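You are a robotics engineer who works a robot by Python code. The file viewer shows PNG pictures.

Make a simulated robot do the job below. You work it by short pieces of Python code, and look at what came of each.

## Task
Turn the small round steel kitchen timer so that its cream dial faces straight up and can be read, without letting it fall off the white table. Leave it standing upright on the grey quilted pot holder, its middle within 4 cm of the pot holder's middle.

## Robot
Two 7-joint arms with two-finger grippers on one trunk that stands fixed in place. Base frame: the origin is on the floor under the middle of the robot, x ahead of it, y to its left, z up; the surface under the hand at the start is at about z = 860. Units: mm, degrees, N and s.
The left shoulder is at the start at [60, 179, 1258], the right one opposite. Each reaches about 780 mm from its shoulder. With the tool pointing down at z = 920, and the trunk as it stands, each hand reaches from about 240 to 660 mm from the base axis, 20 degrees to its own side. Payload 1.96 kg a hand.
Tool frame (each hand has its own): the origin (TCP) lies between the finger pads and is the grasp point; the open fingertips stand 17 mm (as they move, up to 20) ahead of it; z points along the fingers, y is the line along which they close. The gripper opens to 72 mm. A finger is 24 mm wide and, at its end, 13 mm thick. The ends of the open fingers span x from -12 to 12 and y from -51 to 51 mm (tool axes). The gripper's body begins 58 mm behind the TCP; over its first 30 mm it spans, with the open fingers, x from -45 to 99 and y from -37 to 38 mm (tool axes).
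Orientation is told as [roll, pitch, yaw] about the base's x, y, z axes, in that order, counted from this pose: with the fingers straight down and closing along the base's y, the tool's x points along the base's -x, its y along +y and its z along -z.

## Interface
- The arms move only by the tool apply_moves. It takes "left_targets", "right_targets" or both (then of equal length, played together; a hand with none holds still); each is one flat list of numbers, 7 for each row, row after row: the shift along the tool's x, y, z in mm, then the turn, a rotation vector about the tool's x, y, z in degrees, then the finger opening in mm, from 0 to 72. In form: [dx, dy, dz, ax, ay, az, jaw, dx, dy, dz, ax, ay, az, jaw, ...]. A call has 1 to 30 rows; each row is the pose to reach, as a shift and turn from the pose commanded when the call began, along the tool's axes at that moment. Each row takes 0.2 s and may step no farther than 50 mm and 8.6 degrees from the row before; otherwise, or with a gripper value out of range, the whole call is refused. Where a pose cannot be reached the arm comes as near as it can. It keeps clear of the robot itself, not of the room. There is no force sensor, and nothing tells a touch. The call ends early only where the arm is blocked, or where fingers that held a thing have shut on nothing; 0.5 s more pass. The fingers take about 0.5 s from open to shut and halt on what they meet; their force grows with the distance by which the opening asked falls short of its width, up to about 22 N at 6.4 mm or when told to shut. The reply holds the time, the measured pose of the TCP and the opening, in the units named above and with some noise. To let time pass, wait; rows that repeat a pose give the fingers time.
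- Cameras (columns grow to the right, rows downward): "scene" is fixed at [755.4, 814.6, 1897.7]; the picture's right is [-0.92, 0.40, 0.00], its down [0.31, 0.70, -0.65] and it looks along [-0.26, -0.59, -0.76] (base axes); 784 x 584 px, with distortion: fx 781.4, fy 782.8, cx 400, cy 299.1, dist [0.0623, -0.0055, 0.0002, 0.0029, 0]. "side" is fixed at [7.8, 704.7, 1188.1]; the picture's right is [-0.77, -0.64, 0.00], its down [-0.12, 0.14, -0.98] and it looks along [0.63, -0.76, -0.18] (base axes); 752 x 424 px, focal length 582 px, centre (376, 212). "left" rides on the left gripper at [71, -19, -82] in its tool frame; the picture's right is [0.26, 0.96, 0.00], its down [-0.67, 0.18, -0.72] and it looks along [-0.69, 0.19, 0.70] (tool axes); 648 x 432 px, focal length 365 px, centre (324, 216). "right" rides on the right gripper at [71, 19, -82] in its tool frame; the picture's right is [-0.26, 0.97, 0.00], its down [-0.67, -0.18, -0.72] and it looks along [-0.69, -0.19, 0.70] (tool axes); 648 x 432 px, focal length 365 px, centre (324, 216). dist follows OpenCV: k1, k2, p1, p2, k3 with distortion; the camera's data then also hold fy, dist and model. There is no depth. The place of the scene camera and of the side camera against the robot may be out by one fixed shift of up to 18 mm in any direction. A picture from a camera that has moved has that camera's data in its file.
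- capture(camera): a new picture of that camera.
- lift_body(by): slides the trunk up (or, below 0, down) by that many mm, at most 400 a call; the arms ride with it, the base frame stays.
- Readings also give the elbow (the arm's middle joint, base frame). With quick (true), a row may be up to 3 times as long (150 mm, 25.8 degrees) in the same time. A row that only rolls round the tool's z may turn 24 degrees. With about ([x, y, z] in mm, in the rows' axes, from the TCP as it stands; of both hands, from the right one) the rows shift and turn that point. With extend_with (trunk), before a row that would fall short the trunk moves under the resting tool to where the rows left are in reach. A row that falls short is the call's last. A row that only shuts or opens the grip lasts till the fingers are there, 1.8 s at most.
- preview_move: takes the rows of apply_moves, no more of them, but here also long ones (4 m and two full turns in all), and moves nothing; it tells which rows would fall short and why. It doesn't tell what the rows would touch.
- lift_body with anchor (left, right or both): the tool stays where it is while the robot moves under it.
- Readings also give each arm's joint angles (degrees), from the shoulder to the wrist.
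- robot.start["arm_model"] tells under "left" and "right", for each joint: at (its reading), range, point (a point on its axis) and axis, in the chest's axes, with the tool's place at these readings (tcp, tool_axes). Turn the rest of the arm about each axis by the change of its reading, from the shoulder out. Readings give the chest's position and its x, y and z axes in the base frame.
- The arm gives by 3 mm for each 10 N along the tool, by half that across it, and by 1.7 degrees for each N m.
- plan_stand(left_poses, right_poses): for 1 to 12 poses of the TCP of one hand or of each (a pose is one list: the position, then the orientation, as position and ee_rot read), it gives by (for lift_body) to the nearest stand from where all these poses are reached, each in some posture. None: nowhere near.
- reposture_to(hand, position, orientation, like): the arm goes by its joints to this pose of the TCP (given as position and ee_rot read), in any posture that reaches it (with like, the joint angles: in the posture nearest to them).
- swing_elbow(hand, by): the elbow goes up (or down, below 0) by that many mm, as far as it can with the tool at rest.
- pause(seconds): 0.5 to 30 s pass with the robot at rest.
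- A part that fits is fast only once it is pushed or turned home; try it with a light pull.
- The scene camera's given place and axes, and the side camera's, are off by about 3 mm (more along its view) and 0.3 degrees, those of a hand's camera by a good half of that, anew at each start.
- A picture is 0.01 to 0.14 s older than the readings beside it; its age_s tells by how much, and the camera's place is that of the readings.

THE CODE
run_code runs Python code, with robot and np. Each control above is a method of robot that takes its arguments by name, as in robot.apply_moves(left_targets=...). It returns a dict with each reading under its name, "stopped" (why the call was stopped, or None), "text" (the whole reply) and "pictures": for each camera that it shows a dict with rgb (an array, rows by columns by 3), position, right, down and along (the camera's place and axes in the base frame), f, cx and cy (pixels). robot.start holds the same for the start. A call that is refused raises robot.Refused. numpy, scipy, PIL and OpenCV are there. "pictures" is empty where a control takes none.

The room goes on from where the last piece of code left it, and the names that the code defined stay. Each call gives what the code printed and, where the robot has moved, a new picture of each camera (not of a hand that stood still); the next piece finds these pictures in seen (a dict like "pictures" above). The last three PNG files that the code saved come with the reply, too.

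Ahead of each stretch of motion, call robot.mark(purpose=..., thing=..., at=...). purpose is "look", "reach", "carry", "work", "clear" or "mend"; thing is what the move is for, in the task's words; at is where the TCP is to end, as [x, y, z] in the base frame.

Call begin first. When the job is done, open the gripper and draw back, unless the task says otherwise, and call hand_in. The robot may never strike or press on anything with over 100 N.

Request:
begin()

```text
The code runs in /workdir/runs/start0.
time_s: 0.0
left_position: [422.2, 219.0, 1157.5]
left_ee_rot: [0.0, 0.1, 0.0]
left_finger_gap: 72.0
left_joint angles: [4.0, 13.1, -2.6, 115.1, 0.8, 51.7, -7.0]
left_elbow: [153.2, 186.0, 1514.4]
right_position: [391.6, -89.2, 1179.2]
right_ee_rot: [-0.1, 0.1, 0.1]
right_finger_gap: 72.0
right_joint angles: [2.5, 7.4, 18.4, 118.5, -2.9, 54.6, 17.5]
right_elbow: [127.1, -172.3, 1521.4]
trunk travel left (down, up): [-803.0, 187.0]
chest position: [3.2, -0.3, 1257.6]
chest axes: [[1.0, 0.0, -0.0015], [0.0, 1.0, -0.0003], [0.0015, 0.0003, 1.0]]
at 0 s; pictures: scene, right, left, side
```

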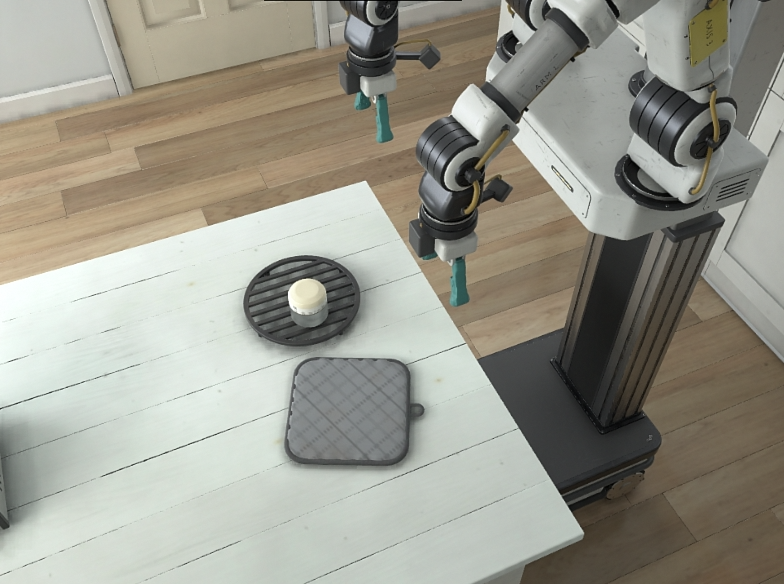

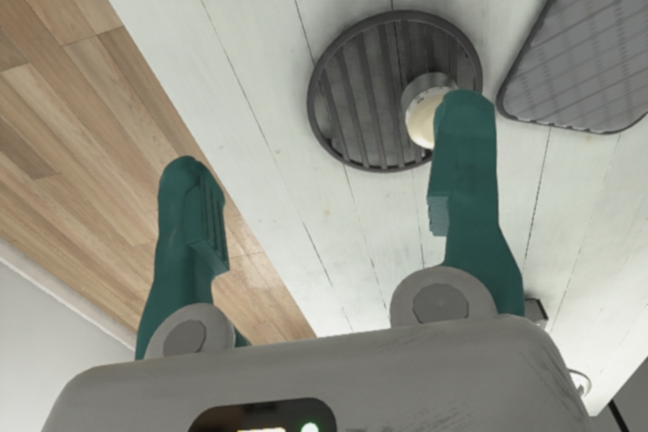

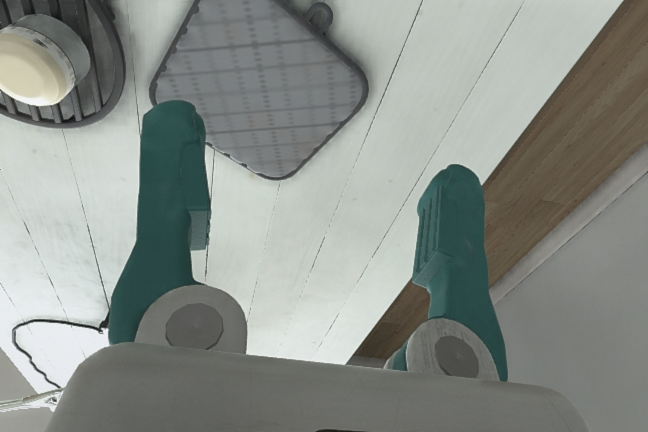

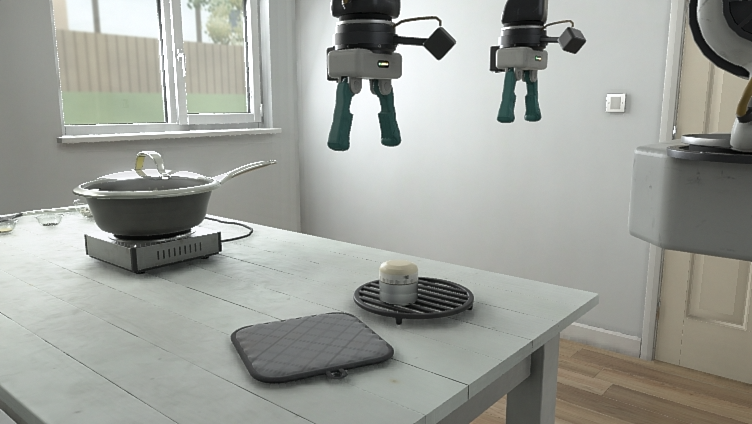

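```python
from PIL import Image
import cv2
P=robot.start['pictures']
print(robot.start.keys())
for k,v in P.items():
    print(k,{a:b for a,b in v.items() if a!='rgb'})
def crop(p,box,s,name):
    im=Image.fromarray(p['rgb']).crop(box); im=im.resize((im.width*s,im.height*s),Image.BICUBIC); im.save(name)
crop(P['scene'],(270,260,350,340),10,'a.png')
crop(P['side'],(360,245,440,325),10,'b.png')
crop(P['left'],(0,0,140,140),6,'c.png')
print(robot.start['arm_model'])
```

```text
dict_keys(['stopped', 'text', 'time_s', 'left_position', 'left_ee_rot', 'left_finger_gap', 'left_joint angles', 'left_elbow', 'right_position', 'right_ee_rot', 'right_finger_gap', 'right_joint angles', 'right_elbow', 'trunk travel left (down, up)', 'chest position', 'chest axes', 'pictures', 'arm_model'])
scene {'position': array([ 755.4,  814.6, 1897.7]), 'right': array([-0.9161,  0.4009,  0.    ]), 'down': array([ 0.3057,  0.6986, -0.647 ]), 'along': array([-0.2594, -0.5927, -0.7625]), 'f': 781.4, 'cx': 400.0, 'cy': 299.1, 'fy': 782.8, 'dist': array([ 0.0623, -0.0055,  0.0002,  0.0029,  0.    ]), 'model': 'radial', 'age_s': 0.139}
right {'position': array([ 320.6,  -69.9, 1261.7]), 'right': array([ 2.613e-01,  9.653e-01, -1.000e-04]), 'down': array([ 0.6745, -0.1826,  0.7153]), 'along': array([ 0.6904, -0.1869, -0.6989]), 'f': 365.4, 'cx': 324.0, 'cy': 216.0, 'age_s': 0.127}
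left {'position': array([ 351.1,  199.1, 1238.5]), 'right': array([-2.618e-01,  9.651e-01, -4.000e-04]), 'down': array([0.6745, 0.1832, 0.7152]), 'along': array([ 0.6903,  0.1868, -0.699 ]), 'f': 365.4, 'cx': 324.0, 'cy': 216.0, 'age_s': 0.137}
side {'position': array([   7.8,  704.7, 1188.1]), 'right': array([-0.7682, -0.6403,  0.    ]), 'down': array([-0.1155,  0.1386, -0.9836]), 'along': array([ 0.6298, -0.7556, -0.1804]), 'f': 582.5, 'cx': 376.0, 'cy': 212.0, 'age_s': 0.124}
{'left': {'at': [4.04, 13.14, -2.58, 115.11, 0.75, 51.74, -7.01], 'range': [[-129.0, 129.0], [-18.0, 155.0], [-147.0, 147.0], [2.0, 147.0], [-164.0, 164.0], [-115.0, 55.0], [-172.0, 172.0]], 'point': [[58.3, 178.2, -99.5], [58.2, 178.2, 0.5], [76.4, 179.4, 79.4], [152.4, 186.3, 255.7], [251.8, 198.1, 221.0], [418.0, 218.6, 89.5], [418.2, 218.6, 19.5]], 'axis': [[-0.0015, -0.0003, 1.0], [-0.0704, 0.9975, 0.0002], [-0.2253, -0.0157, -0.9742], [-0.1141, 0.9934, 0.0104], [-0.7805, -0.0961, 0.6177], [-0.1222, 0.9925, 0.0001], [-0.0019, -0.0003, 1.0]], 'slides': [False, False, False, False, False, False, False], 'tcp': [418.4, 218.6, -98.5], 'tool_axes': [[-1.0, -0.0002, -0.0019], [-0.0002, 1.0, 0.0003], [0.0019, 0.0003, -1.0]]}, 'right': {'at': [2.48, 7.37, 18.44, 118.47, -2.91, 54.57, 17.49], 'range': [[-129.0, 129.0], [-18.0, 155.0], [-147.0, 147.0], [2.0, 147.0], [-164.0, 164.0], [-115.0, 55.0], [-172.0, 172.0]], 'point': [[58.3, -178.9, -99.6], [58.2, -178.9, 0.4], [68.4, -179.4, 80.7], [125.3, -171.0, 264.0], [222.8, -142.1, 234.2], [388.5, -90.0, 111.1], [388.6, -90.0, 41.1]], 'axis': [[0.0015, 0.0003, -1.0], [0.0432, 0.9991, 0.0004], [0.1267, -0.0059, 0.9919], [-0.2725, 0.9613, 0.0405], [0.778, 0.2449, -0.5785], [-0.3009, 0.9537, -0.0009], [0.0017, -0.0004, -1.0]], 'slides': [False, False, False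, False, False, False, False], 'tcp': [388.8, -90.0, -76.9], 'tool_axes': [[-1.0, -0.0003, -0.0017], [-0.0003, 1.0, -0.0004], [0.0017, -0.0004, -1.0]]}}
at 0 s; pictures: a.png, b.png, c.png
```

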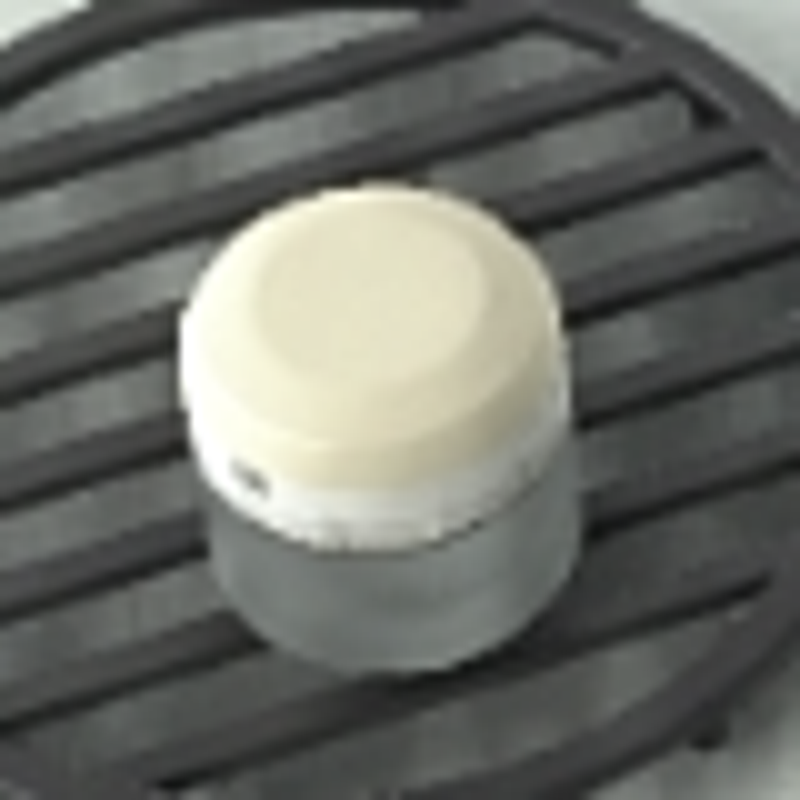

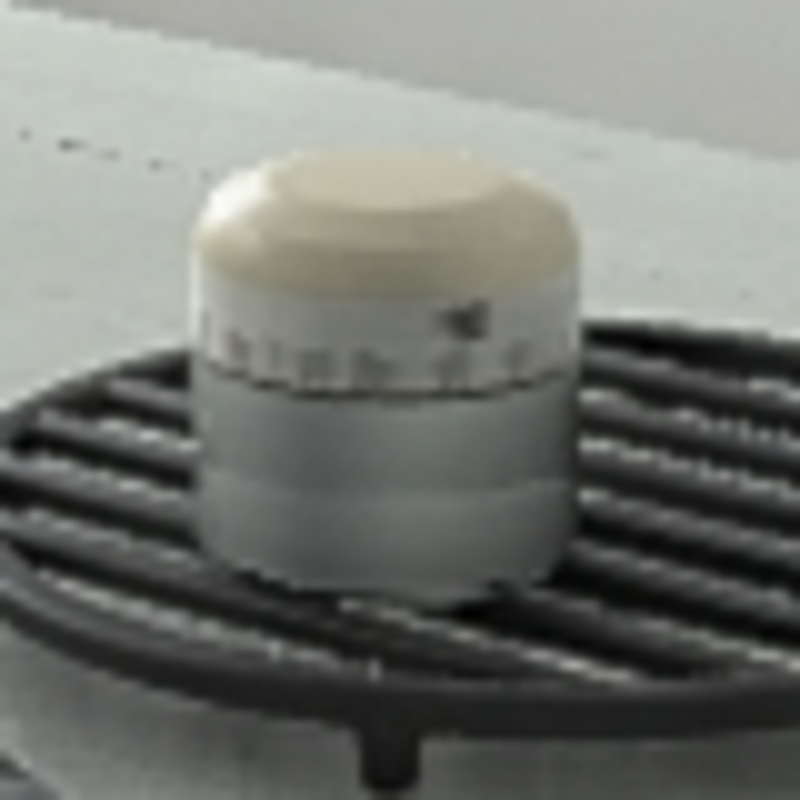

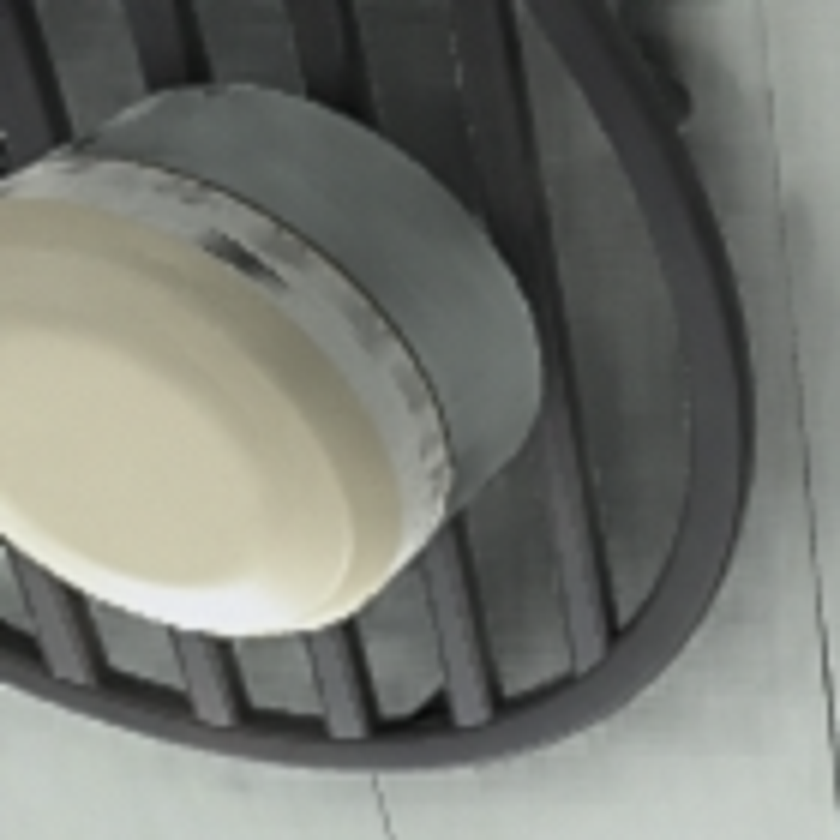

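```python
def avg(cam,n=8):
    ims=[robot.capture(camera=cam)['pictures'][cam] for i in range(n)]
    p=dict(ims[0]); p['rgb']=np.mean([i['rgb'].astype(float) for i in ims],0).round().astype(np.uint8); return p
A={c:avg(c) for c in ['scene','side','left','right']}
def crop(p,box,s,name,m=Image.LANCZOS):
    im=Image.fromarray(p['rgb']).crop(box); im=im.resize((int(im.width*s),int(im.height*s)),m); im.save(name)
crop(A['side'],(0,130,500,424),3,'a.png')
crop(A['side'],(372,252,428,312),16,'b.png')
crop(A['right'],(380,50,500,170),8,'c.png')
```

```text
at 0 s; pictures: a.png, b.png, c.png
```

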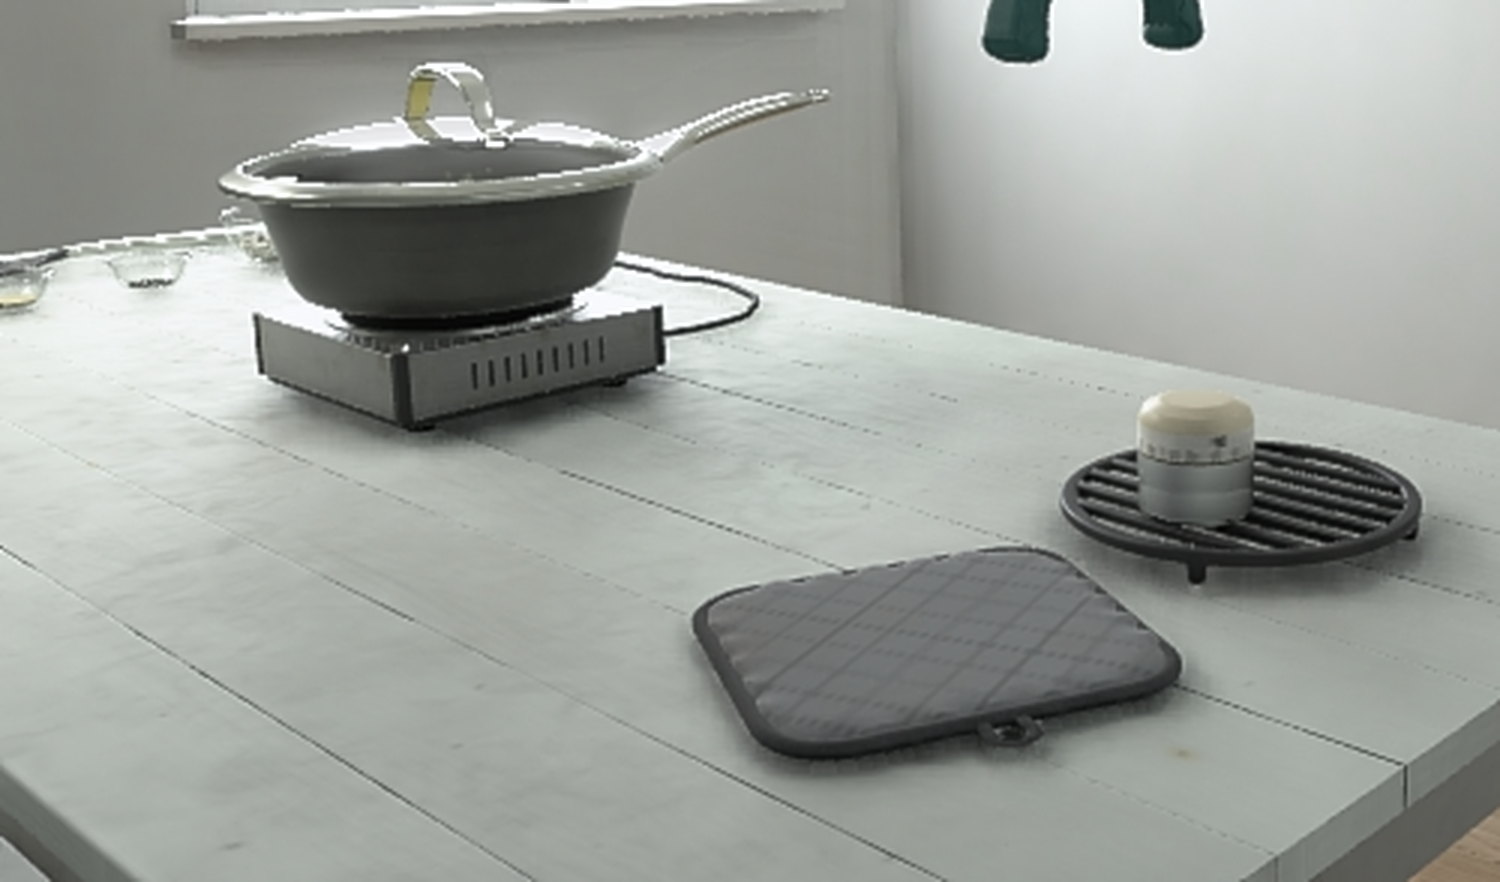

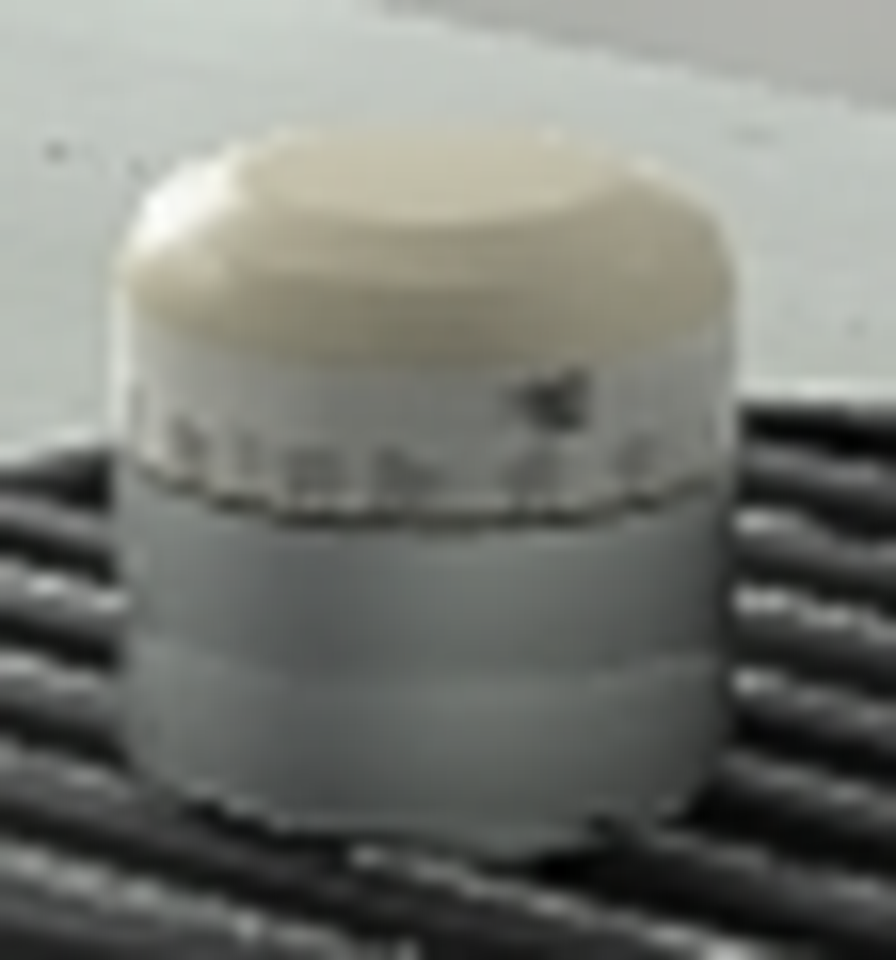

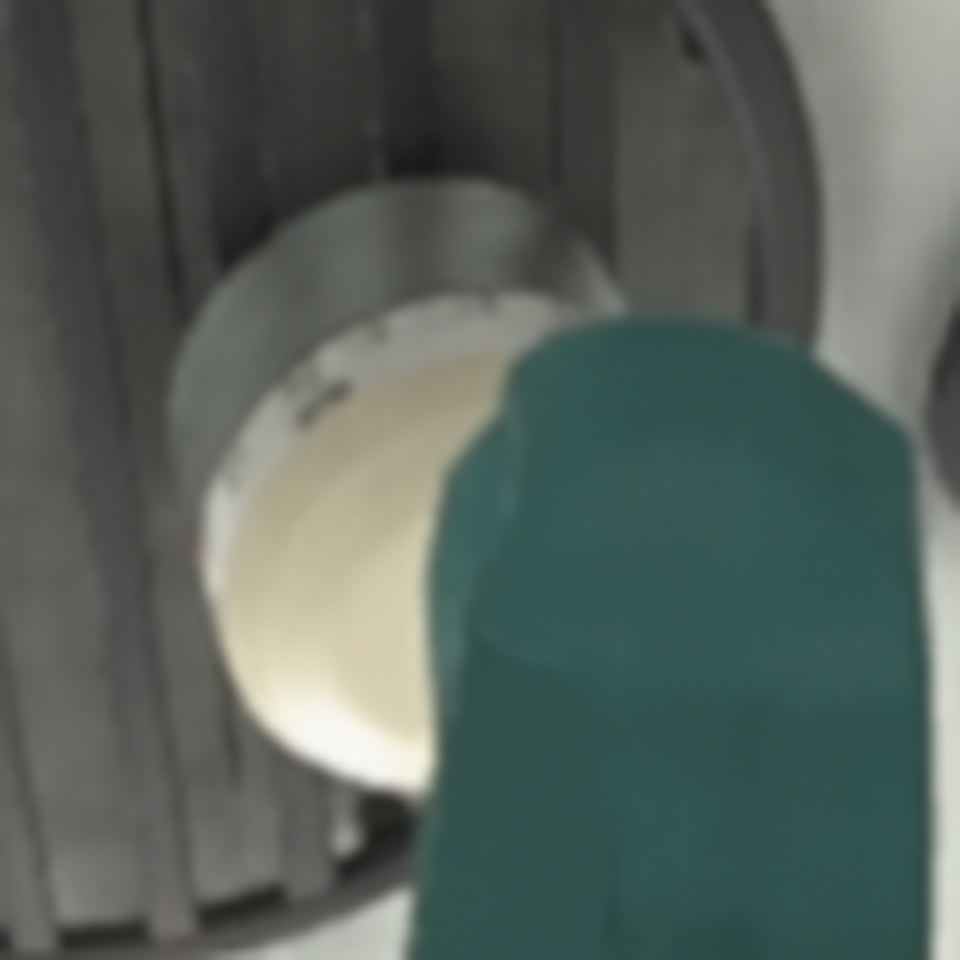

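```python
from scipy.optimize import least_squares
from scipy.spatial.transform import Rotation as Rot
def proj(p,X):
    X=np.atleast_2d(X)-p['position']
    x=X@p['right']/(X@p['along']); y=X@p['down']/(X@p['along'])
    if 'dist' in p:
        k1,k2,p1,p2,k3=p['dist']; r2=x*x+y*y; rad=1+k1*r2+k2*r2**2+k3*r2**3
        x,y=x*rad+2*p1*x*y+p2*(r2+2*x*x), y*rad+p1*(r2+2*y*y)+2*p2*x*y
    return np.c_[p['f']*x+p['cx'],p.get('fy',p['f'])*y+p['cy']]
def ray(p,u,v):
    K=np.array([[p['f'],0,p['cx']],[0,p.get('fy',p['f']),p['cy']],[0,0,1]])
    x,y=cv2.undistortPoints(np.array([[[u,v]]],float),K,np.array(p.get('dist',np.zeros(5)),float))[0,0]
    d=x*p['right']+y*p['down']+p['along']; return d/np.linalg.norm(d)
def onz(p,u,v,z):
    d=ray(p,u,v); return p['position']+d*(z-p['position'][2])/d[2]
def tri(obs):
    M=np.zeros((3,3));b=np.zeros(3)
    for p,u,v in obs:
        d=ray(p,u,v); Q=np.eye(3)-np.outer(d,d); M+=Q;b+=Q@p['position']
    X=np.linalg.solve(M,b)
    return X,[np.linalg.norm(np.cross(X-p['position'],ray(p,u,v))) for p,u,v in obs]
sc=(A['scene'],270+37.0,260+29.5); sd=(A['side'],372+428/16,252+175/16); lf=(A['left'],110/6,455/6)
print(tri([sc,sd]),tri([sc,lf]),tri([sd,lf]),sep='\n')
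crop(A['scene'],(230,240,440,480),4,'a.png')
crop(A['left'],(0,0,400,200),3,'b.png')
crop(A['right'],(280,0,648,200),3,'c.png')
```

```text
(array([558.74204967, -11.6746901 , 938.69481865]), [np.float64(1.2778330807852971), np.float64(1.2778330807850529)])
(array([557.57194158, -19.62907834, 929.01076038]), [np.float64(0.8226615670051408), np.float64(0.8226615670050187)])
(array([553.3731191 , -11.28456008, 940.09264321]), [np.float64(3.072710218865559), np.float64(3.0727102188655566)])
at 0 s; pictures: a.png, b.png, c.png
```

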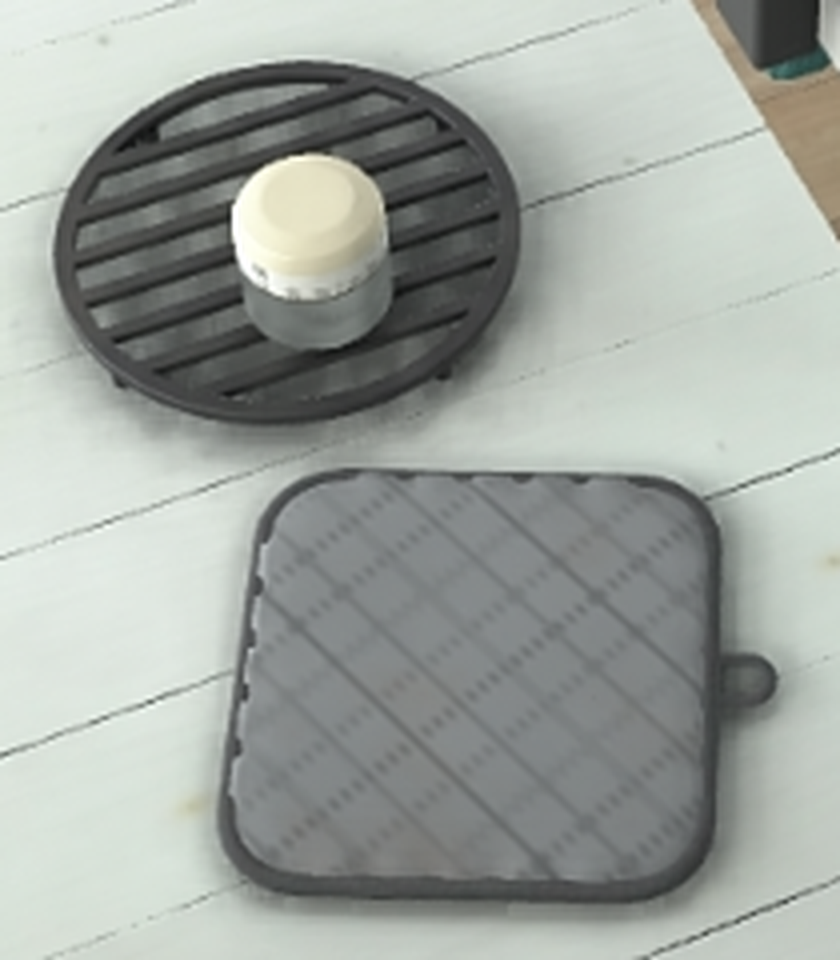

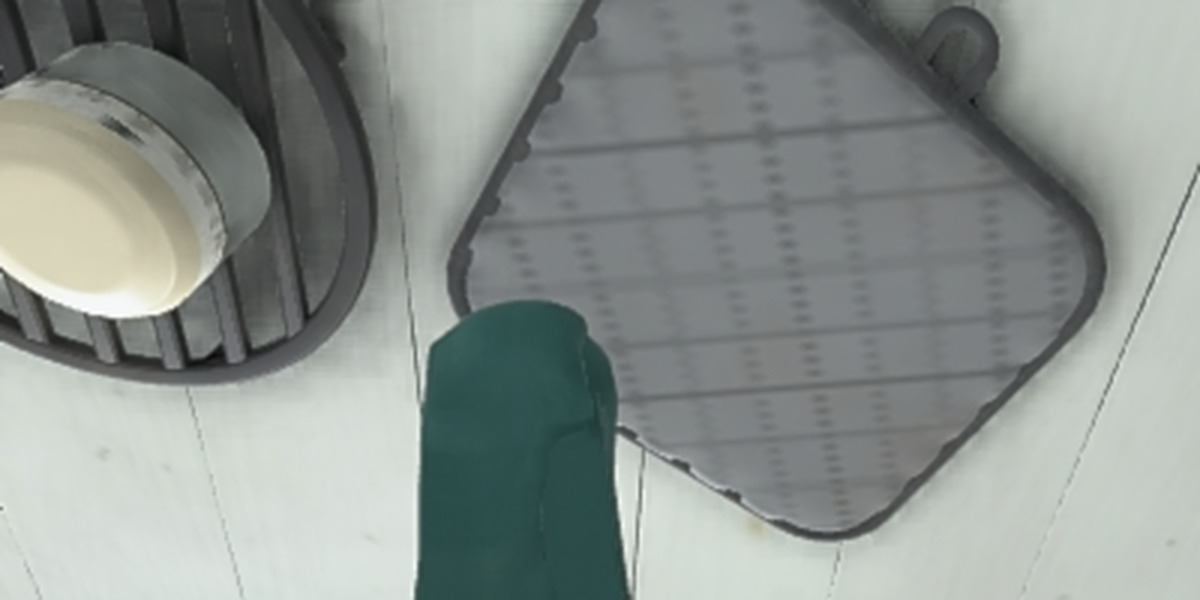

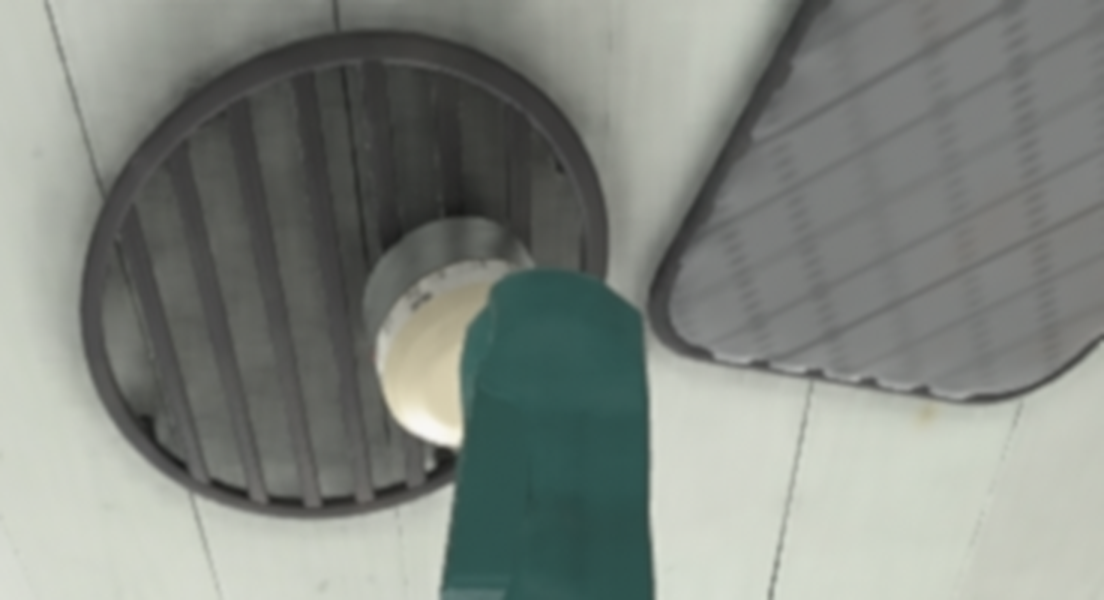

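```python
def S(pts,o,s): return np.array(pts,float)/s+np.array(o)
seam={'left':S([(130,160),(200,182),(280,225),(350,290),(410,360),(445,440)],(0,0),6),
'right':S([(207,510),(250,420),(330,335),(430,297),(520,292)],(380,50),8),
'side':S([(135,470),(210,500),(300,518),(440,525),(600,515),(700,487)],(372,252),16),
'scene':S([(200,470),(260,525),(350,550),(450,535),(540,475),(570,425)],(270,260),10)}
bot={'left':S([(160,90),(230,84),(330,112),(430,180),(510,265),(540,350)],(0,0),6),
'right':S([(170,420),(210,310),(300,220),(420,178),(520,195)],(380,50),8),
'scene':S([(215,570),(280,640),(400,675),(500,645),(570,570)],(270,260),10)}
top={'scene':S([(252,300),(290,370),(370,393),(450,365),(487,295),(440,215),(370,198)],(270,260),10),
'side':S([(240,175),(320,212),(430,225),(550,210),(620,175),(430,128)],(372,252),16),
'left':S([(20,315),(120,345),(220,440),(265,530),(230,582),(130,575),(30,505)],(0,0),6)}
pts={'knot':{'scene':(277.5,441.25),'left':(251.7,175.7),'right':(589,137.3)},
'loop':{'scene':(230+745/4,240+680/4),'left':(958/3,52/3),'side':(1010/3,130+731/3)}}
th=np.linspace(0,2*np.pi,721)
def circ(x,y,z,r): return np.c_[x+r*np.cos(th),y+r*np.sin(th),np.full_like(th,z)]
cams=['scene','side','left','right']
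def mk(q):
    C={}
    for i,c in enumerate(cams):
        p=dict(A[c]); d=q[3+6*i:9+6*i]; R=Rot.from_rotvec(np.radians(d[3:])).as_matrix()
        p['position']=p['position']+d[:3]+(q[:3] if i<2 else 0)
        for a in ['right','down','along']: p[a]=R@p[a]
        C[c]=p
    return C
def cd(p,c,P):
    uv=proj(p,c); out=[]
    for t in P:
        i=np.argmin(np.linalg.norm(uv[:-1]-t,axis=1)); d=uv[i+1]-uv[i]; d/=np.linalg.norm(d); e=t-uv[i]; out.append(d[0]*e[1]-d[1]*e[0])
    return out
def res(v):
    x,y,r,zb,zs,zt,rt=v[:7]; K=v[7:10];L=v[10:13]; q=v[13:]; C=mk(q); o=[]
    for c,Pp in seam.items(): o+=cd(C[c],circ(x,y,zs,r),Pp)
    for c,Pp in bot.items(): o+=cd(C[c],circ(x,y,zb,r),Pp)
    for c,Pp in top.items(): o+=cd(C[c],circ(x,y,zt,rt),Pp)
    for X,n in ((K,'knot'),(L,'loop')):
        for c,uv in pts[n].items(): o+=list((proj(C[c],X)[0]-uv)*0.7)
    o=list(np.array(o)/0.5)
    o+=list(q[:3]/9)
    for i in range(4):
        s=1 if i<2 else .55
        o+=list(q[3+6*i:6+6*i]/(2.5*s))+list(q[6+6*i:9+6*i]/(.25*s))
    o.append((K[2]-860)/5)
    return np.array(o)
v0=np.r_[557,-15,30,880,910,937,18,650,200,860,430,200,865,np.zeros(27)]
f=least_squares(res,v0,diff_step=None,x_scale=1.0); print(f.cost, f.x[:13].round(1), f.x[13:16].round(1)); C=mk(f.x[13:])
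print(np.sqrt(np.diag(np.linalg.inv(f.jac.T@f.jac)))[:16].round(1))
zt=f.x[9]
for n,uv in dict(top=(490,470),bot=(465,900),l=(236,680),r=(720,680),c=(478,678)).items(): print(n,onz(C['scene'],230+uv[0]/4,240+uv[1]/4,zt+6).round(1))
```

```text
39.259189193498784 [549.4 -10.9  31.  881.4 913.1 939.4  19.  672.  188.9 860.1 460.5 226.
 867.2] [-5.5 -5.5 -3.2]
[1.6 1.3 0.3 2.3 2.1 2.1 0.2 2.1 1.5 2.2 1.5 1.5 2.3 3.8 4.5 3.7]
top [514.2  93.3 866.1]
bot [593.  269.5 866.1]
l [640.  147.  866.1]
r [469.3 221.2 866.1]
c [554.4 183.3 866.1]
at 0 s; pictures: none, as the robot has not moved
```

```python
crop(A['side'],(310,30,430,165),7,'a.png')
crop(A['side'],(480,40,570,135),9,'b.png')
crop(A['left'],(90,80,540,400),2.5,'c.png')
```

```text
at 0 s; pictures: a.png, b.png, c.png
```

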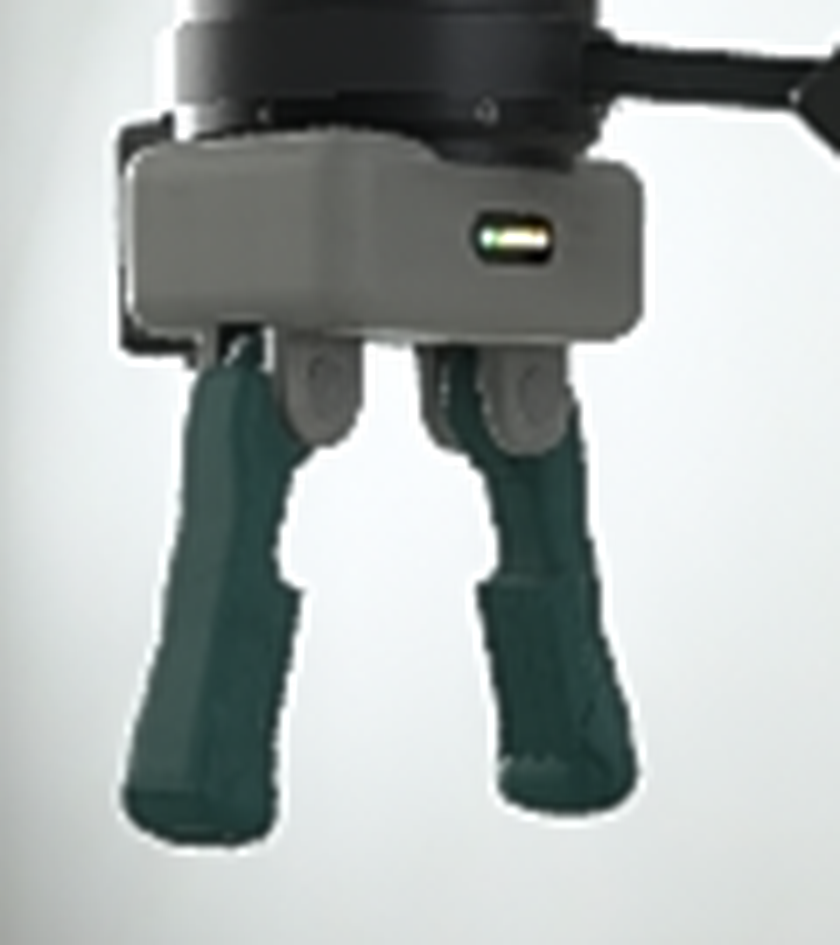

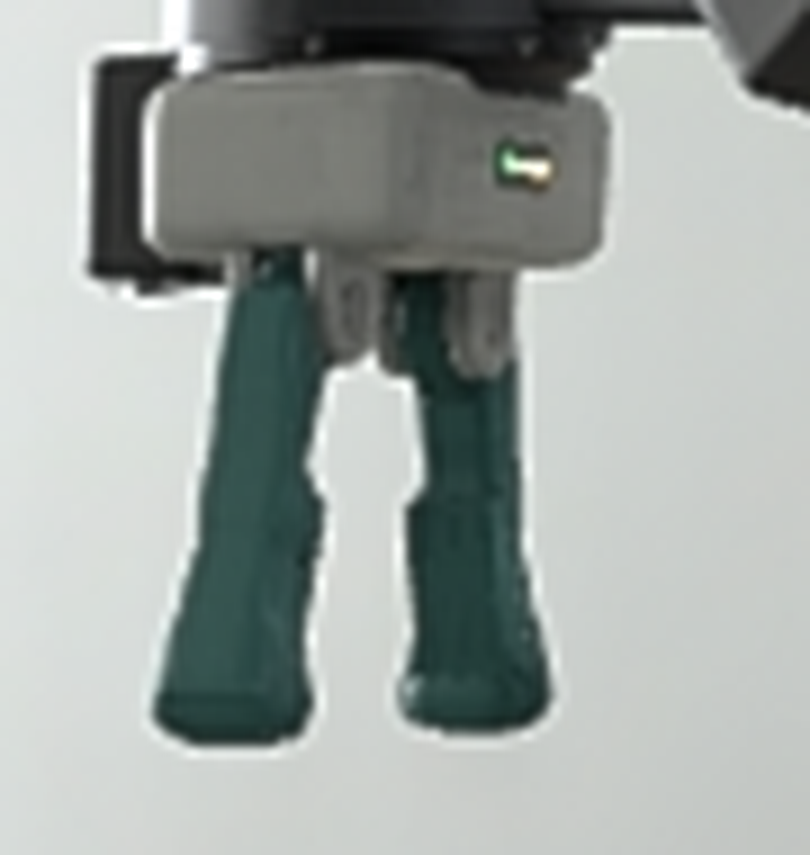

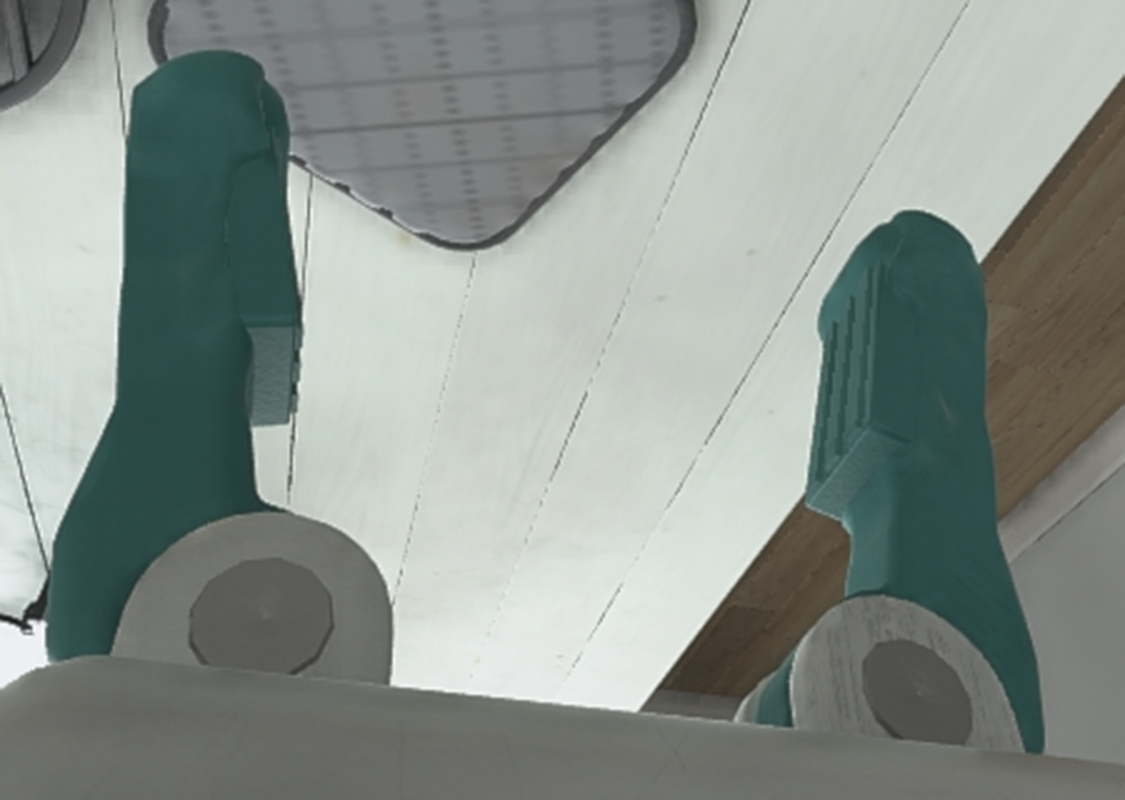

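```python
R0=np.diag([-1.,1,-1])
def Rof(rpy): return Rot.from_euler('xyz',rpy,degrees=True).as_matrix()@R0
st=robot.start
def toolcam(p,pos,rpy):
    R=Rof(rpy); q=dict(p); q['position']=R.T@(p['position']-np.array(pos))
    for a in ['right','down','along']: q[a]=R.T@p[a]
    return q
tl=toolcam(st['pictures']['left'],st['left_position'],st['left_ee_rot']); print(tl['position'])
def sym(obs):
    def r(v): return np.concatenate([proj(tl,v*np.array(s))[0]-(np.array(uv)/2.5+(90,80)) for s,uv in obs])
    g=least_squares(r,[10,30,-15]); return g.x.round(1),g.fun.round(1)
print('pad rear',sym([((1,-1,1),(300,325)),((-1,-1,1),(290,422)),((1,1,1),(868,428)),((-1,1,1),(808,505))]))
print('hinge',sym([((1,-1,1),(262,613)),((1,1,1),(922,690))]))
print('pad front',sym([((1,-1,1),(274,140)),((1,1,1),(880,265))]))
print('tip',sym([((1,-1,1),(262,80)),((1,1,1),(897,222))]))
for u,v in [(300,590),(480,585),(275,800),(500,775)]:
    d=ray(C['side'],310+u/7,30+v/7); o=C['side']['position']
    for x in (422.2-9,422.2+9): print((u,v),(o+d*(x-o[0])/d[0]-st['left_position']).round(1))
```

```text
[ 71.24126331 -19.9        -80.87578378]
pad rear (array([  7.2,  29.1, -21.1]), array([ 2.9, -0.1,  4. , -0.5,  4.4,  0.4,  4. ,  0.1]))
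hinge (array([  6.6,  26.4, -49. ]), array([ 0.1, -0.9, -0.1,  1. ]))
pad front (array([ 3. , 39.6, 11.8]), array([ 0.3, -1.3, -0.3,  1.5]))
tip (array([ 5.4, 42.9, 19.6]), array([ 0.2, -0.7, -0.2,  0.8]))
(300, 590) [-9.  26.6 18.8]
(300, 590) [ 9.   6.7 18.5]
(480, 585) [ -9.  -15.1  19.1]
(480, 585) [  9.  -36.8  18.8]
(275, 800) [ -9.   32.5 -11.7]
(275, 800) [  9.   12.8 -13.5]
(500, 775) [ -9.  -20.  -10.5]
(500, 775) [  9.  -42.  -12.1]
at 0 s; pictures: none, as the robot has not moved
```

```python
def onx(p,u,v,x):
    d=ray(p,u,v); return p['position']+d*(x-p['position'][0])/d[0]
for uv,x in [((868,428),7.2),((874,345),7.2),((880,265),7.2),((888,232),7.2),((300,325),7.2),((274,140),7.2),((262,85),7.2),((808,505),-7.2),((822,350),-7.2),((820,320),-7.2)]:
    print(uv,onx(tl,uv[0]/2.5+90,uv[1]/2.5+80,x).round(1))
x0,y0=f.x[:2]
def overlay(p,box,s,name,curves):
    im=np.array(Image.fromarray(p['rgb']).crop(box).resize((int((box[2]-box[0])*s),int((box[3]-box[1])*s)),Image.LANCZOS)).copy()
    for c in curves:
        for u,v in ((proj(p,c)-box[:2])*s)[::6]: cv2.circle(im,(int(u),int(v)),1,(255,0,0),-1)
    Image.fromarray(im).save(name)
prof=[(881.4,31),(913.1,31),(925,31),(934,28),(939.4,19)]
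cs=[circ(x0,y0,z,r) for z,r in prof]
overlay(C['side'],(372,252,428,312),16,'a.png',cs)
overlay(C['left'],(0,0,120,120),8,'b.png',cs)
cur={'p':np.array(st['left_position']),'R':Rof(st['left_ee_rot'])}
def rows(wps):
    o=[]
    for p,R,j in wps:
        o+=list(cur['R'].T@(np.array(p)-cur['p']))+list(np.degrees(Rot.from_matrix(cur['R'].T@R).as_rotvec()))+[j]
    return [float(a) for a in o]
print(robot.preview_move(left_targets=rows([((549,-11,975),R0,72),((549,-11,926),R0,72),((549,-11,970),R0,72),((554,183,970),R0,72),((554,183,912),R0,72)]))['text'])
```

```text
(868, 428) [  7.2  27.8 -21.2]
(874, 345) [ 7.2 31.7 -8.3]
(880, 265) [ 7.2 36.2  7. ]
(888, 232) [ 7.2 39.3 14.6]
(300, 325) [  7.2 -29.8 -21.3]
(274, 140) [  7.2 -38.3   5.5]
(262, 85) [  7.2 -42.   15.5]
(808, 505) [ -7.2  27.8 -21.3]
(822, 350) [-7.2 34.7  4.9]
(820, 320) [-7.2 35.6 11. ]
every row is in reach
at 0 s; pictures: scene, side, a.png, b.png
```

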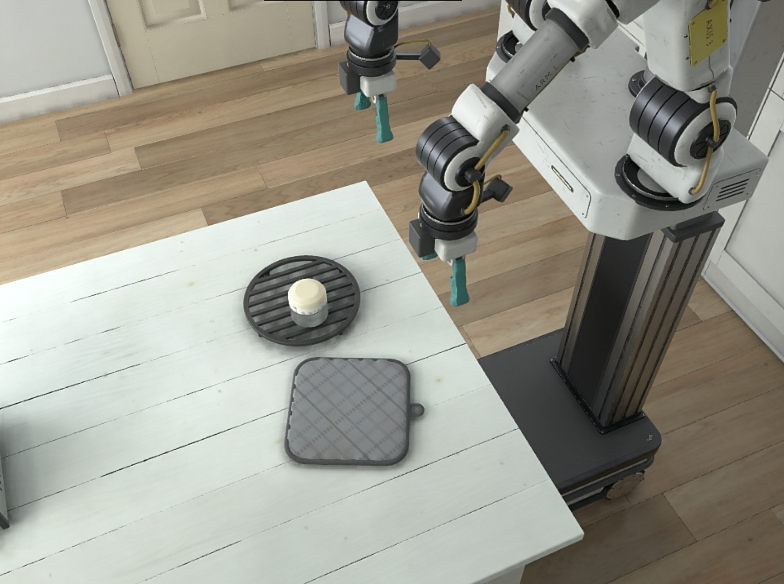

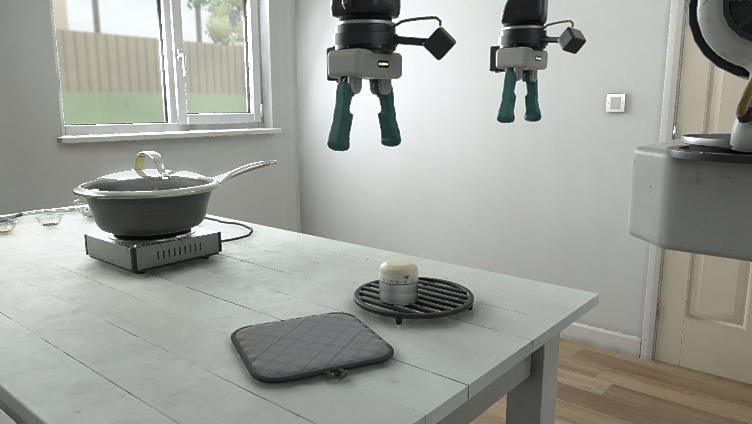

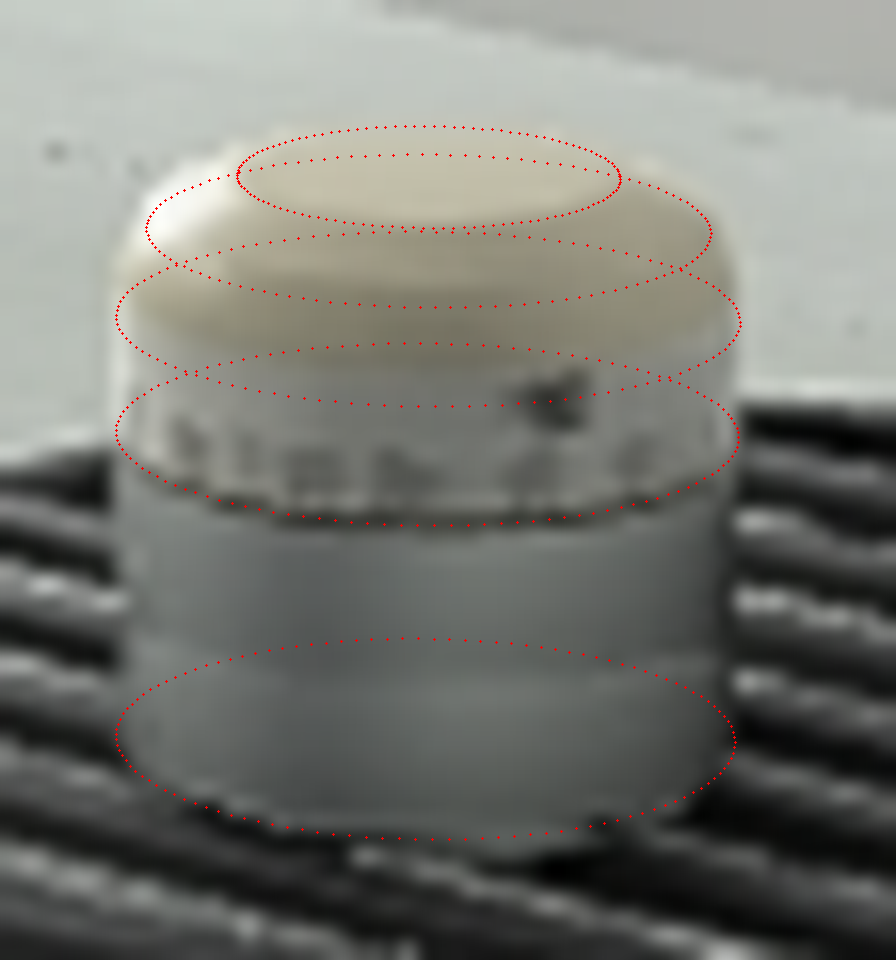

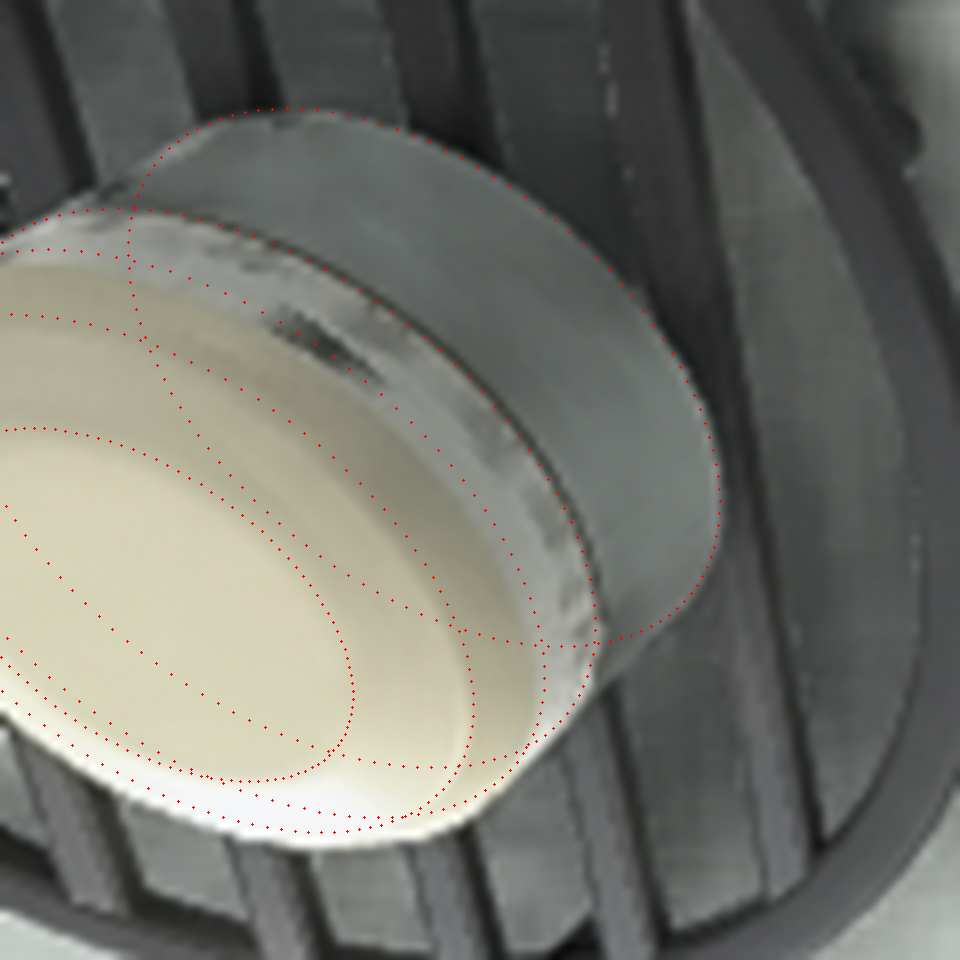

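```python
def bez(P,n,ease=True):
    P=np.array(P,float); t=np.linspace(0,1,400)[:,None]
    from math import comb
    k=len(P)-1; B=sum(comb(k,i)*t**i*(1-t)**(k-i)*P[i] for i in range(k+1))
    s=np.r_[0,np.cumsum(np.linalg.norm(np.diff(B,axis=0),axis=1))]
    u=np.arange(1,n+1)/n; u=(1-np.cos(np.pi*u))/2 if ease else u
    return np.c_[[np.interp(u*s[-1],s,B[:,i]) for i in range(3)]].T
def go(wps):
    r=robot.apply_moves(left_targets=rows(wps)); cur['p']=np.array(wps[-1][0],float); cur['R']=wps[-1][1]
    print(r['text']); return r
T=np.array([549.4,-10.9,972])
path=bez([cur['p'],T+[0,0,75],T],12)
print(np.linalg.norm(np.diff(np.r_[[cur['p']],path],axis=0),axis=1).round(0))
robot.mark(purpose='reach',thing='kitchen timer',at=[549.4,-10.9,927])
r1=go([(p,R0,72) for p in path])
```

```text
[ 6. 17. 26. 34. 40. 43. 43. 40. 34. 26. 17.  6.]
time_s: 3.5
left_position: [548.7, -10.2, 973.1]
left_ee_rot: [0.0, 0.1, 0.0]
left_finger_gap: 72.0
left_joint angles: [-20.2, 65.5, 1.7, 64.7, -2.0, 49.8, 22.2]
left_elbow: [304.3, 86.5, 1336.5]
right_position: [392.3, -90.3, 1179.6]
right_ee_rot: [0.0, 0.1, 0.1]
right_finger_gap: 72.0
right_joint angles: [2.5, 7.2, 18.5, 118.6, -2.8, 54.7, 17.5]
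right_elbow: [128.6, -169.3, 1522.5]
left joints allow a turn about the tool's z of: [210.0, -170.0]
trunk travel left (down, up): [-803.0, 187.0]
chest position: [3.1, -0.8, 1259.0]
chest axes: [[1.0, 0.0, -0.0021], [0.0, 1.0, 0.0004], [0.0021, -0.0004, 1.0]]
at 4 s; pictures: scene, left, side
```

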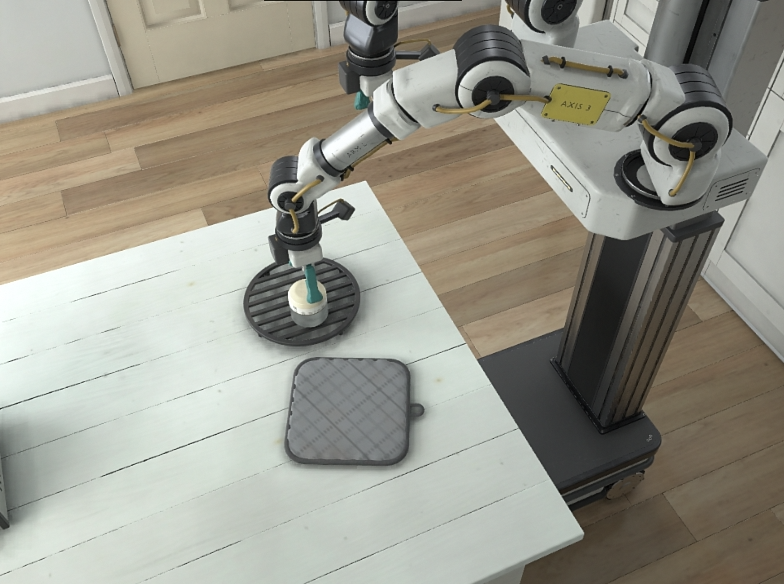

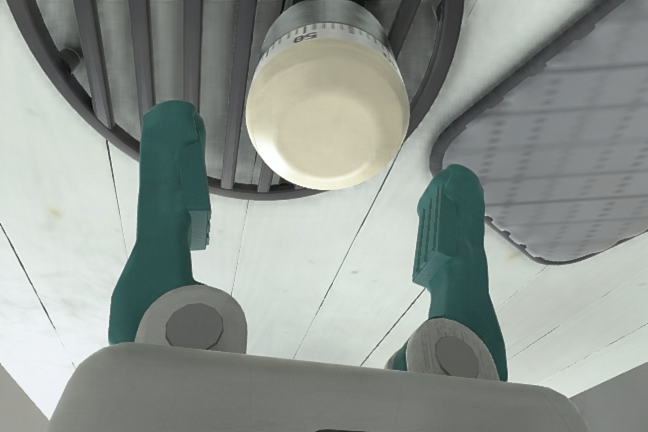

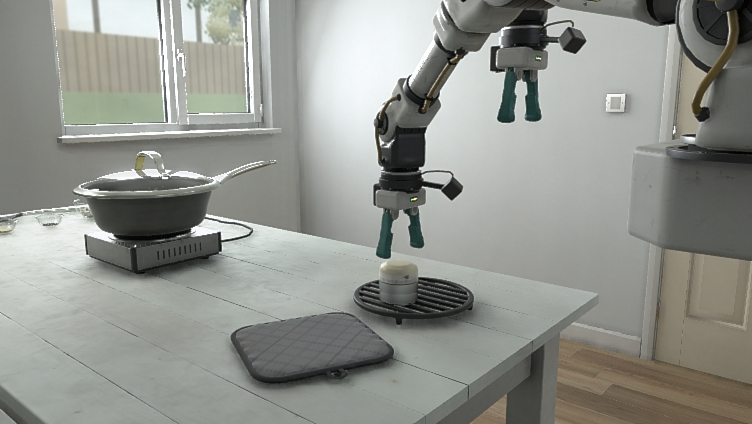

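```python
caps=[robot.capture(camera='left') for i in range(6)]
L1=dict(caps[0]['pictures']['left']); L1['rgb']=np.mean([c['pictures']['left']['rgb'] for c in caps],0).astype(np.uint8)
L1['position']=np.mean([c['pictures']['left']['position'] for c in caps],0)
print([c.get('left_position') for c in caps],L1['position'])
prof=[(881.4,31),(913.1,31),(929,31),(935.5,27.5),(939.4,19)]
cs=[circ(x0,y0,z,r) for z,r in prof]
overlay(L1,(220,0,440,210),4.5,'a.png',cs)
Image.fromarray(L1['rgb']).crop((230,0,430,200)).rotate(180).resize((1000,1000),Image.LANCZOS).save('b.png')
S1=dict(C['side']); S1['rgb']=avg('side',5)['rgb']
pp=np.array(r1['left_position'])
overlay(S1,(355,180,445,315),7,'c.png',cs+[np.linspace(pp+[0,s*44.5,-17],pp+[0,s*44.5,-16],7) for s in (1,-1)]+[np.linspace(pp+[0,0,-100],pp+[0,0,60],400)])
```

```text
[None, None, None, None, None, None] [ 477.3  -31.  1053.9]
at 4 s; pictures: a.png, b.png, c.png
```

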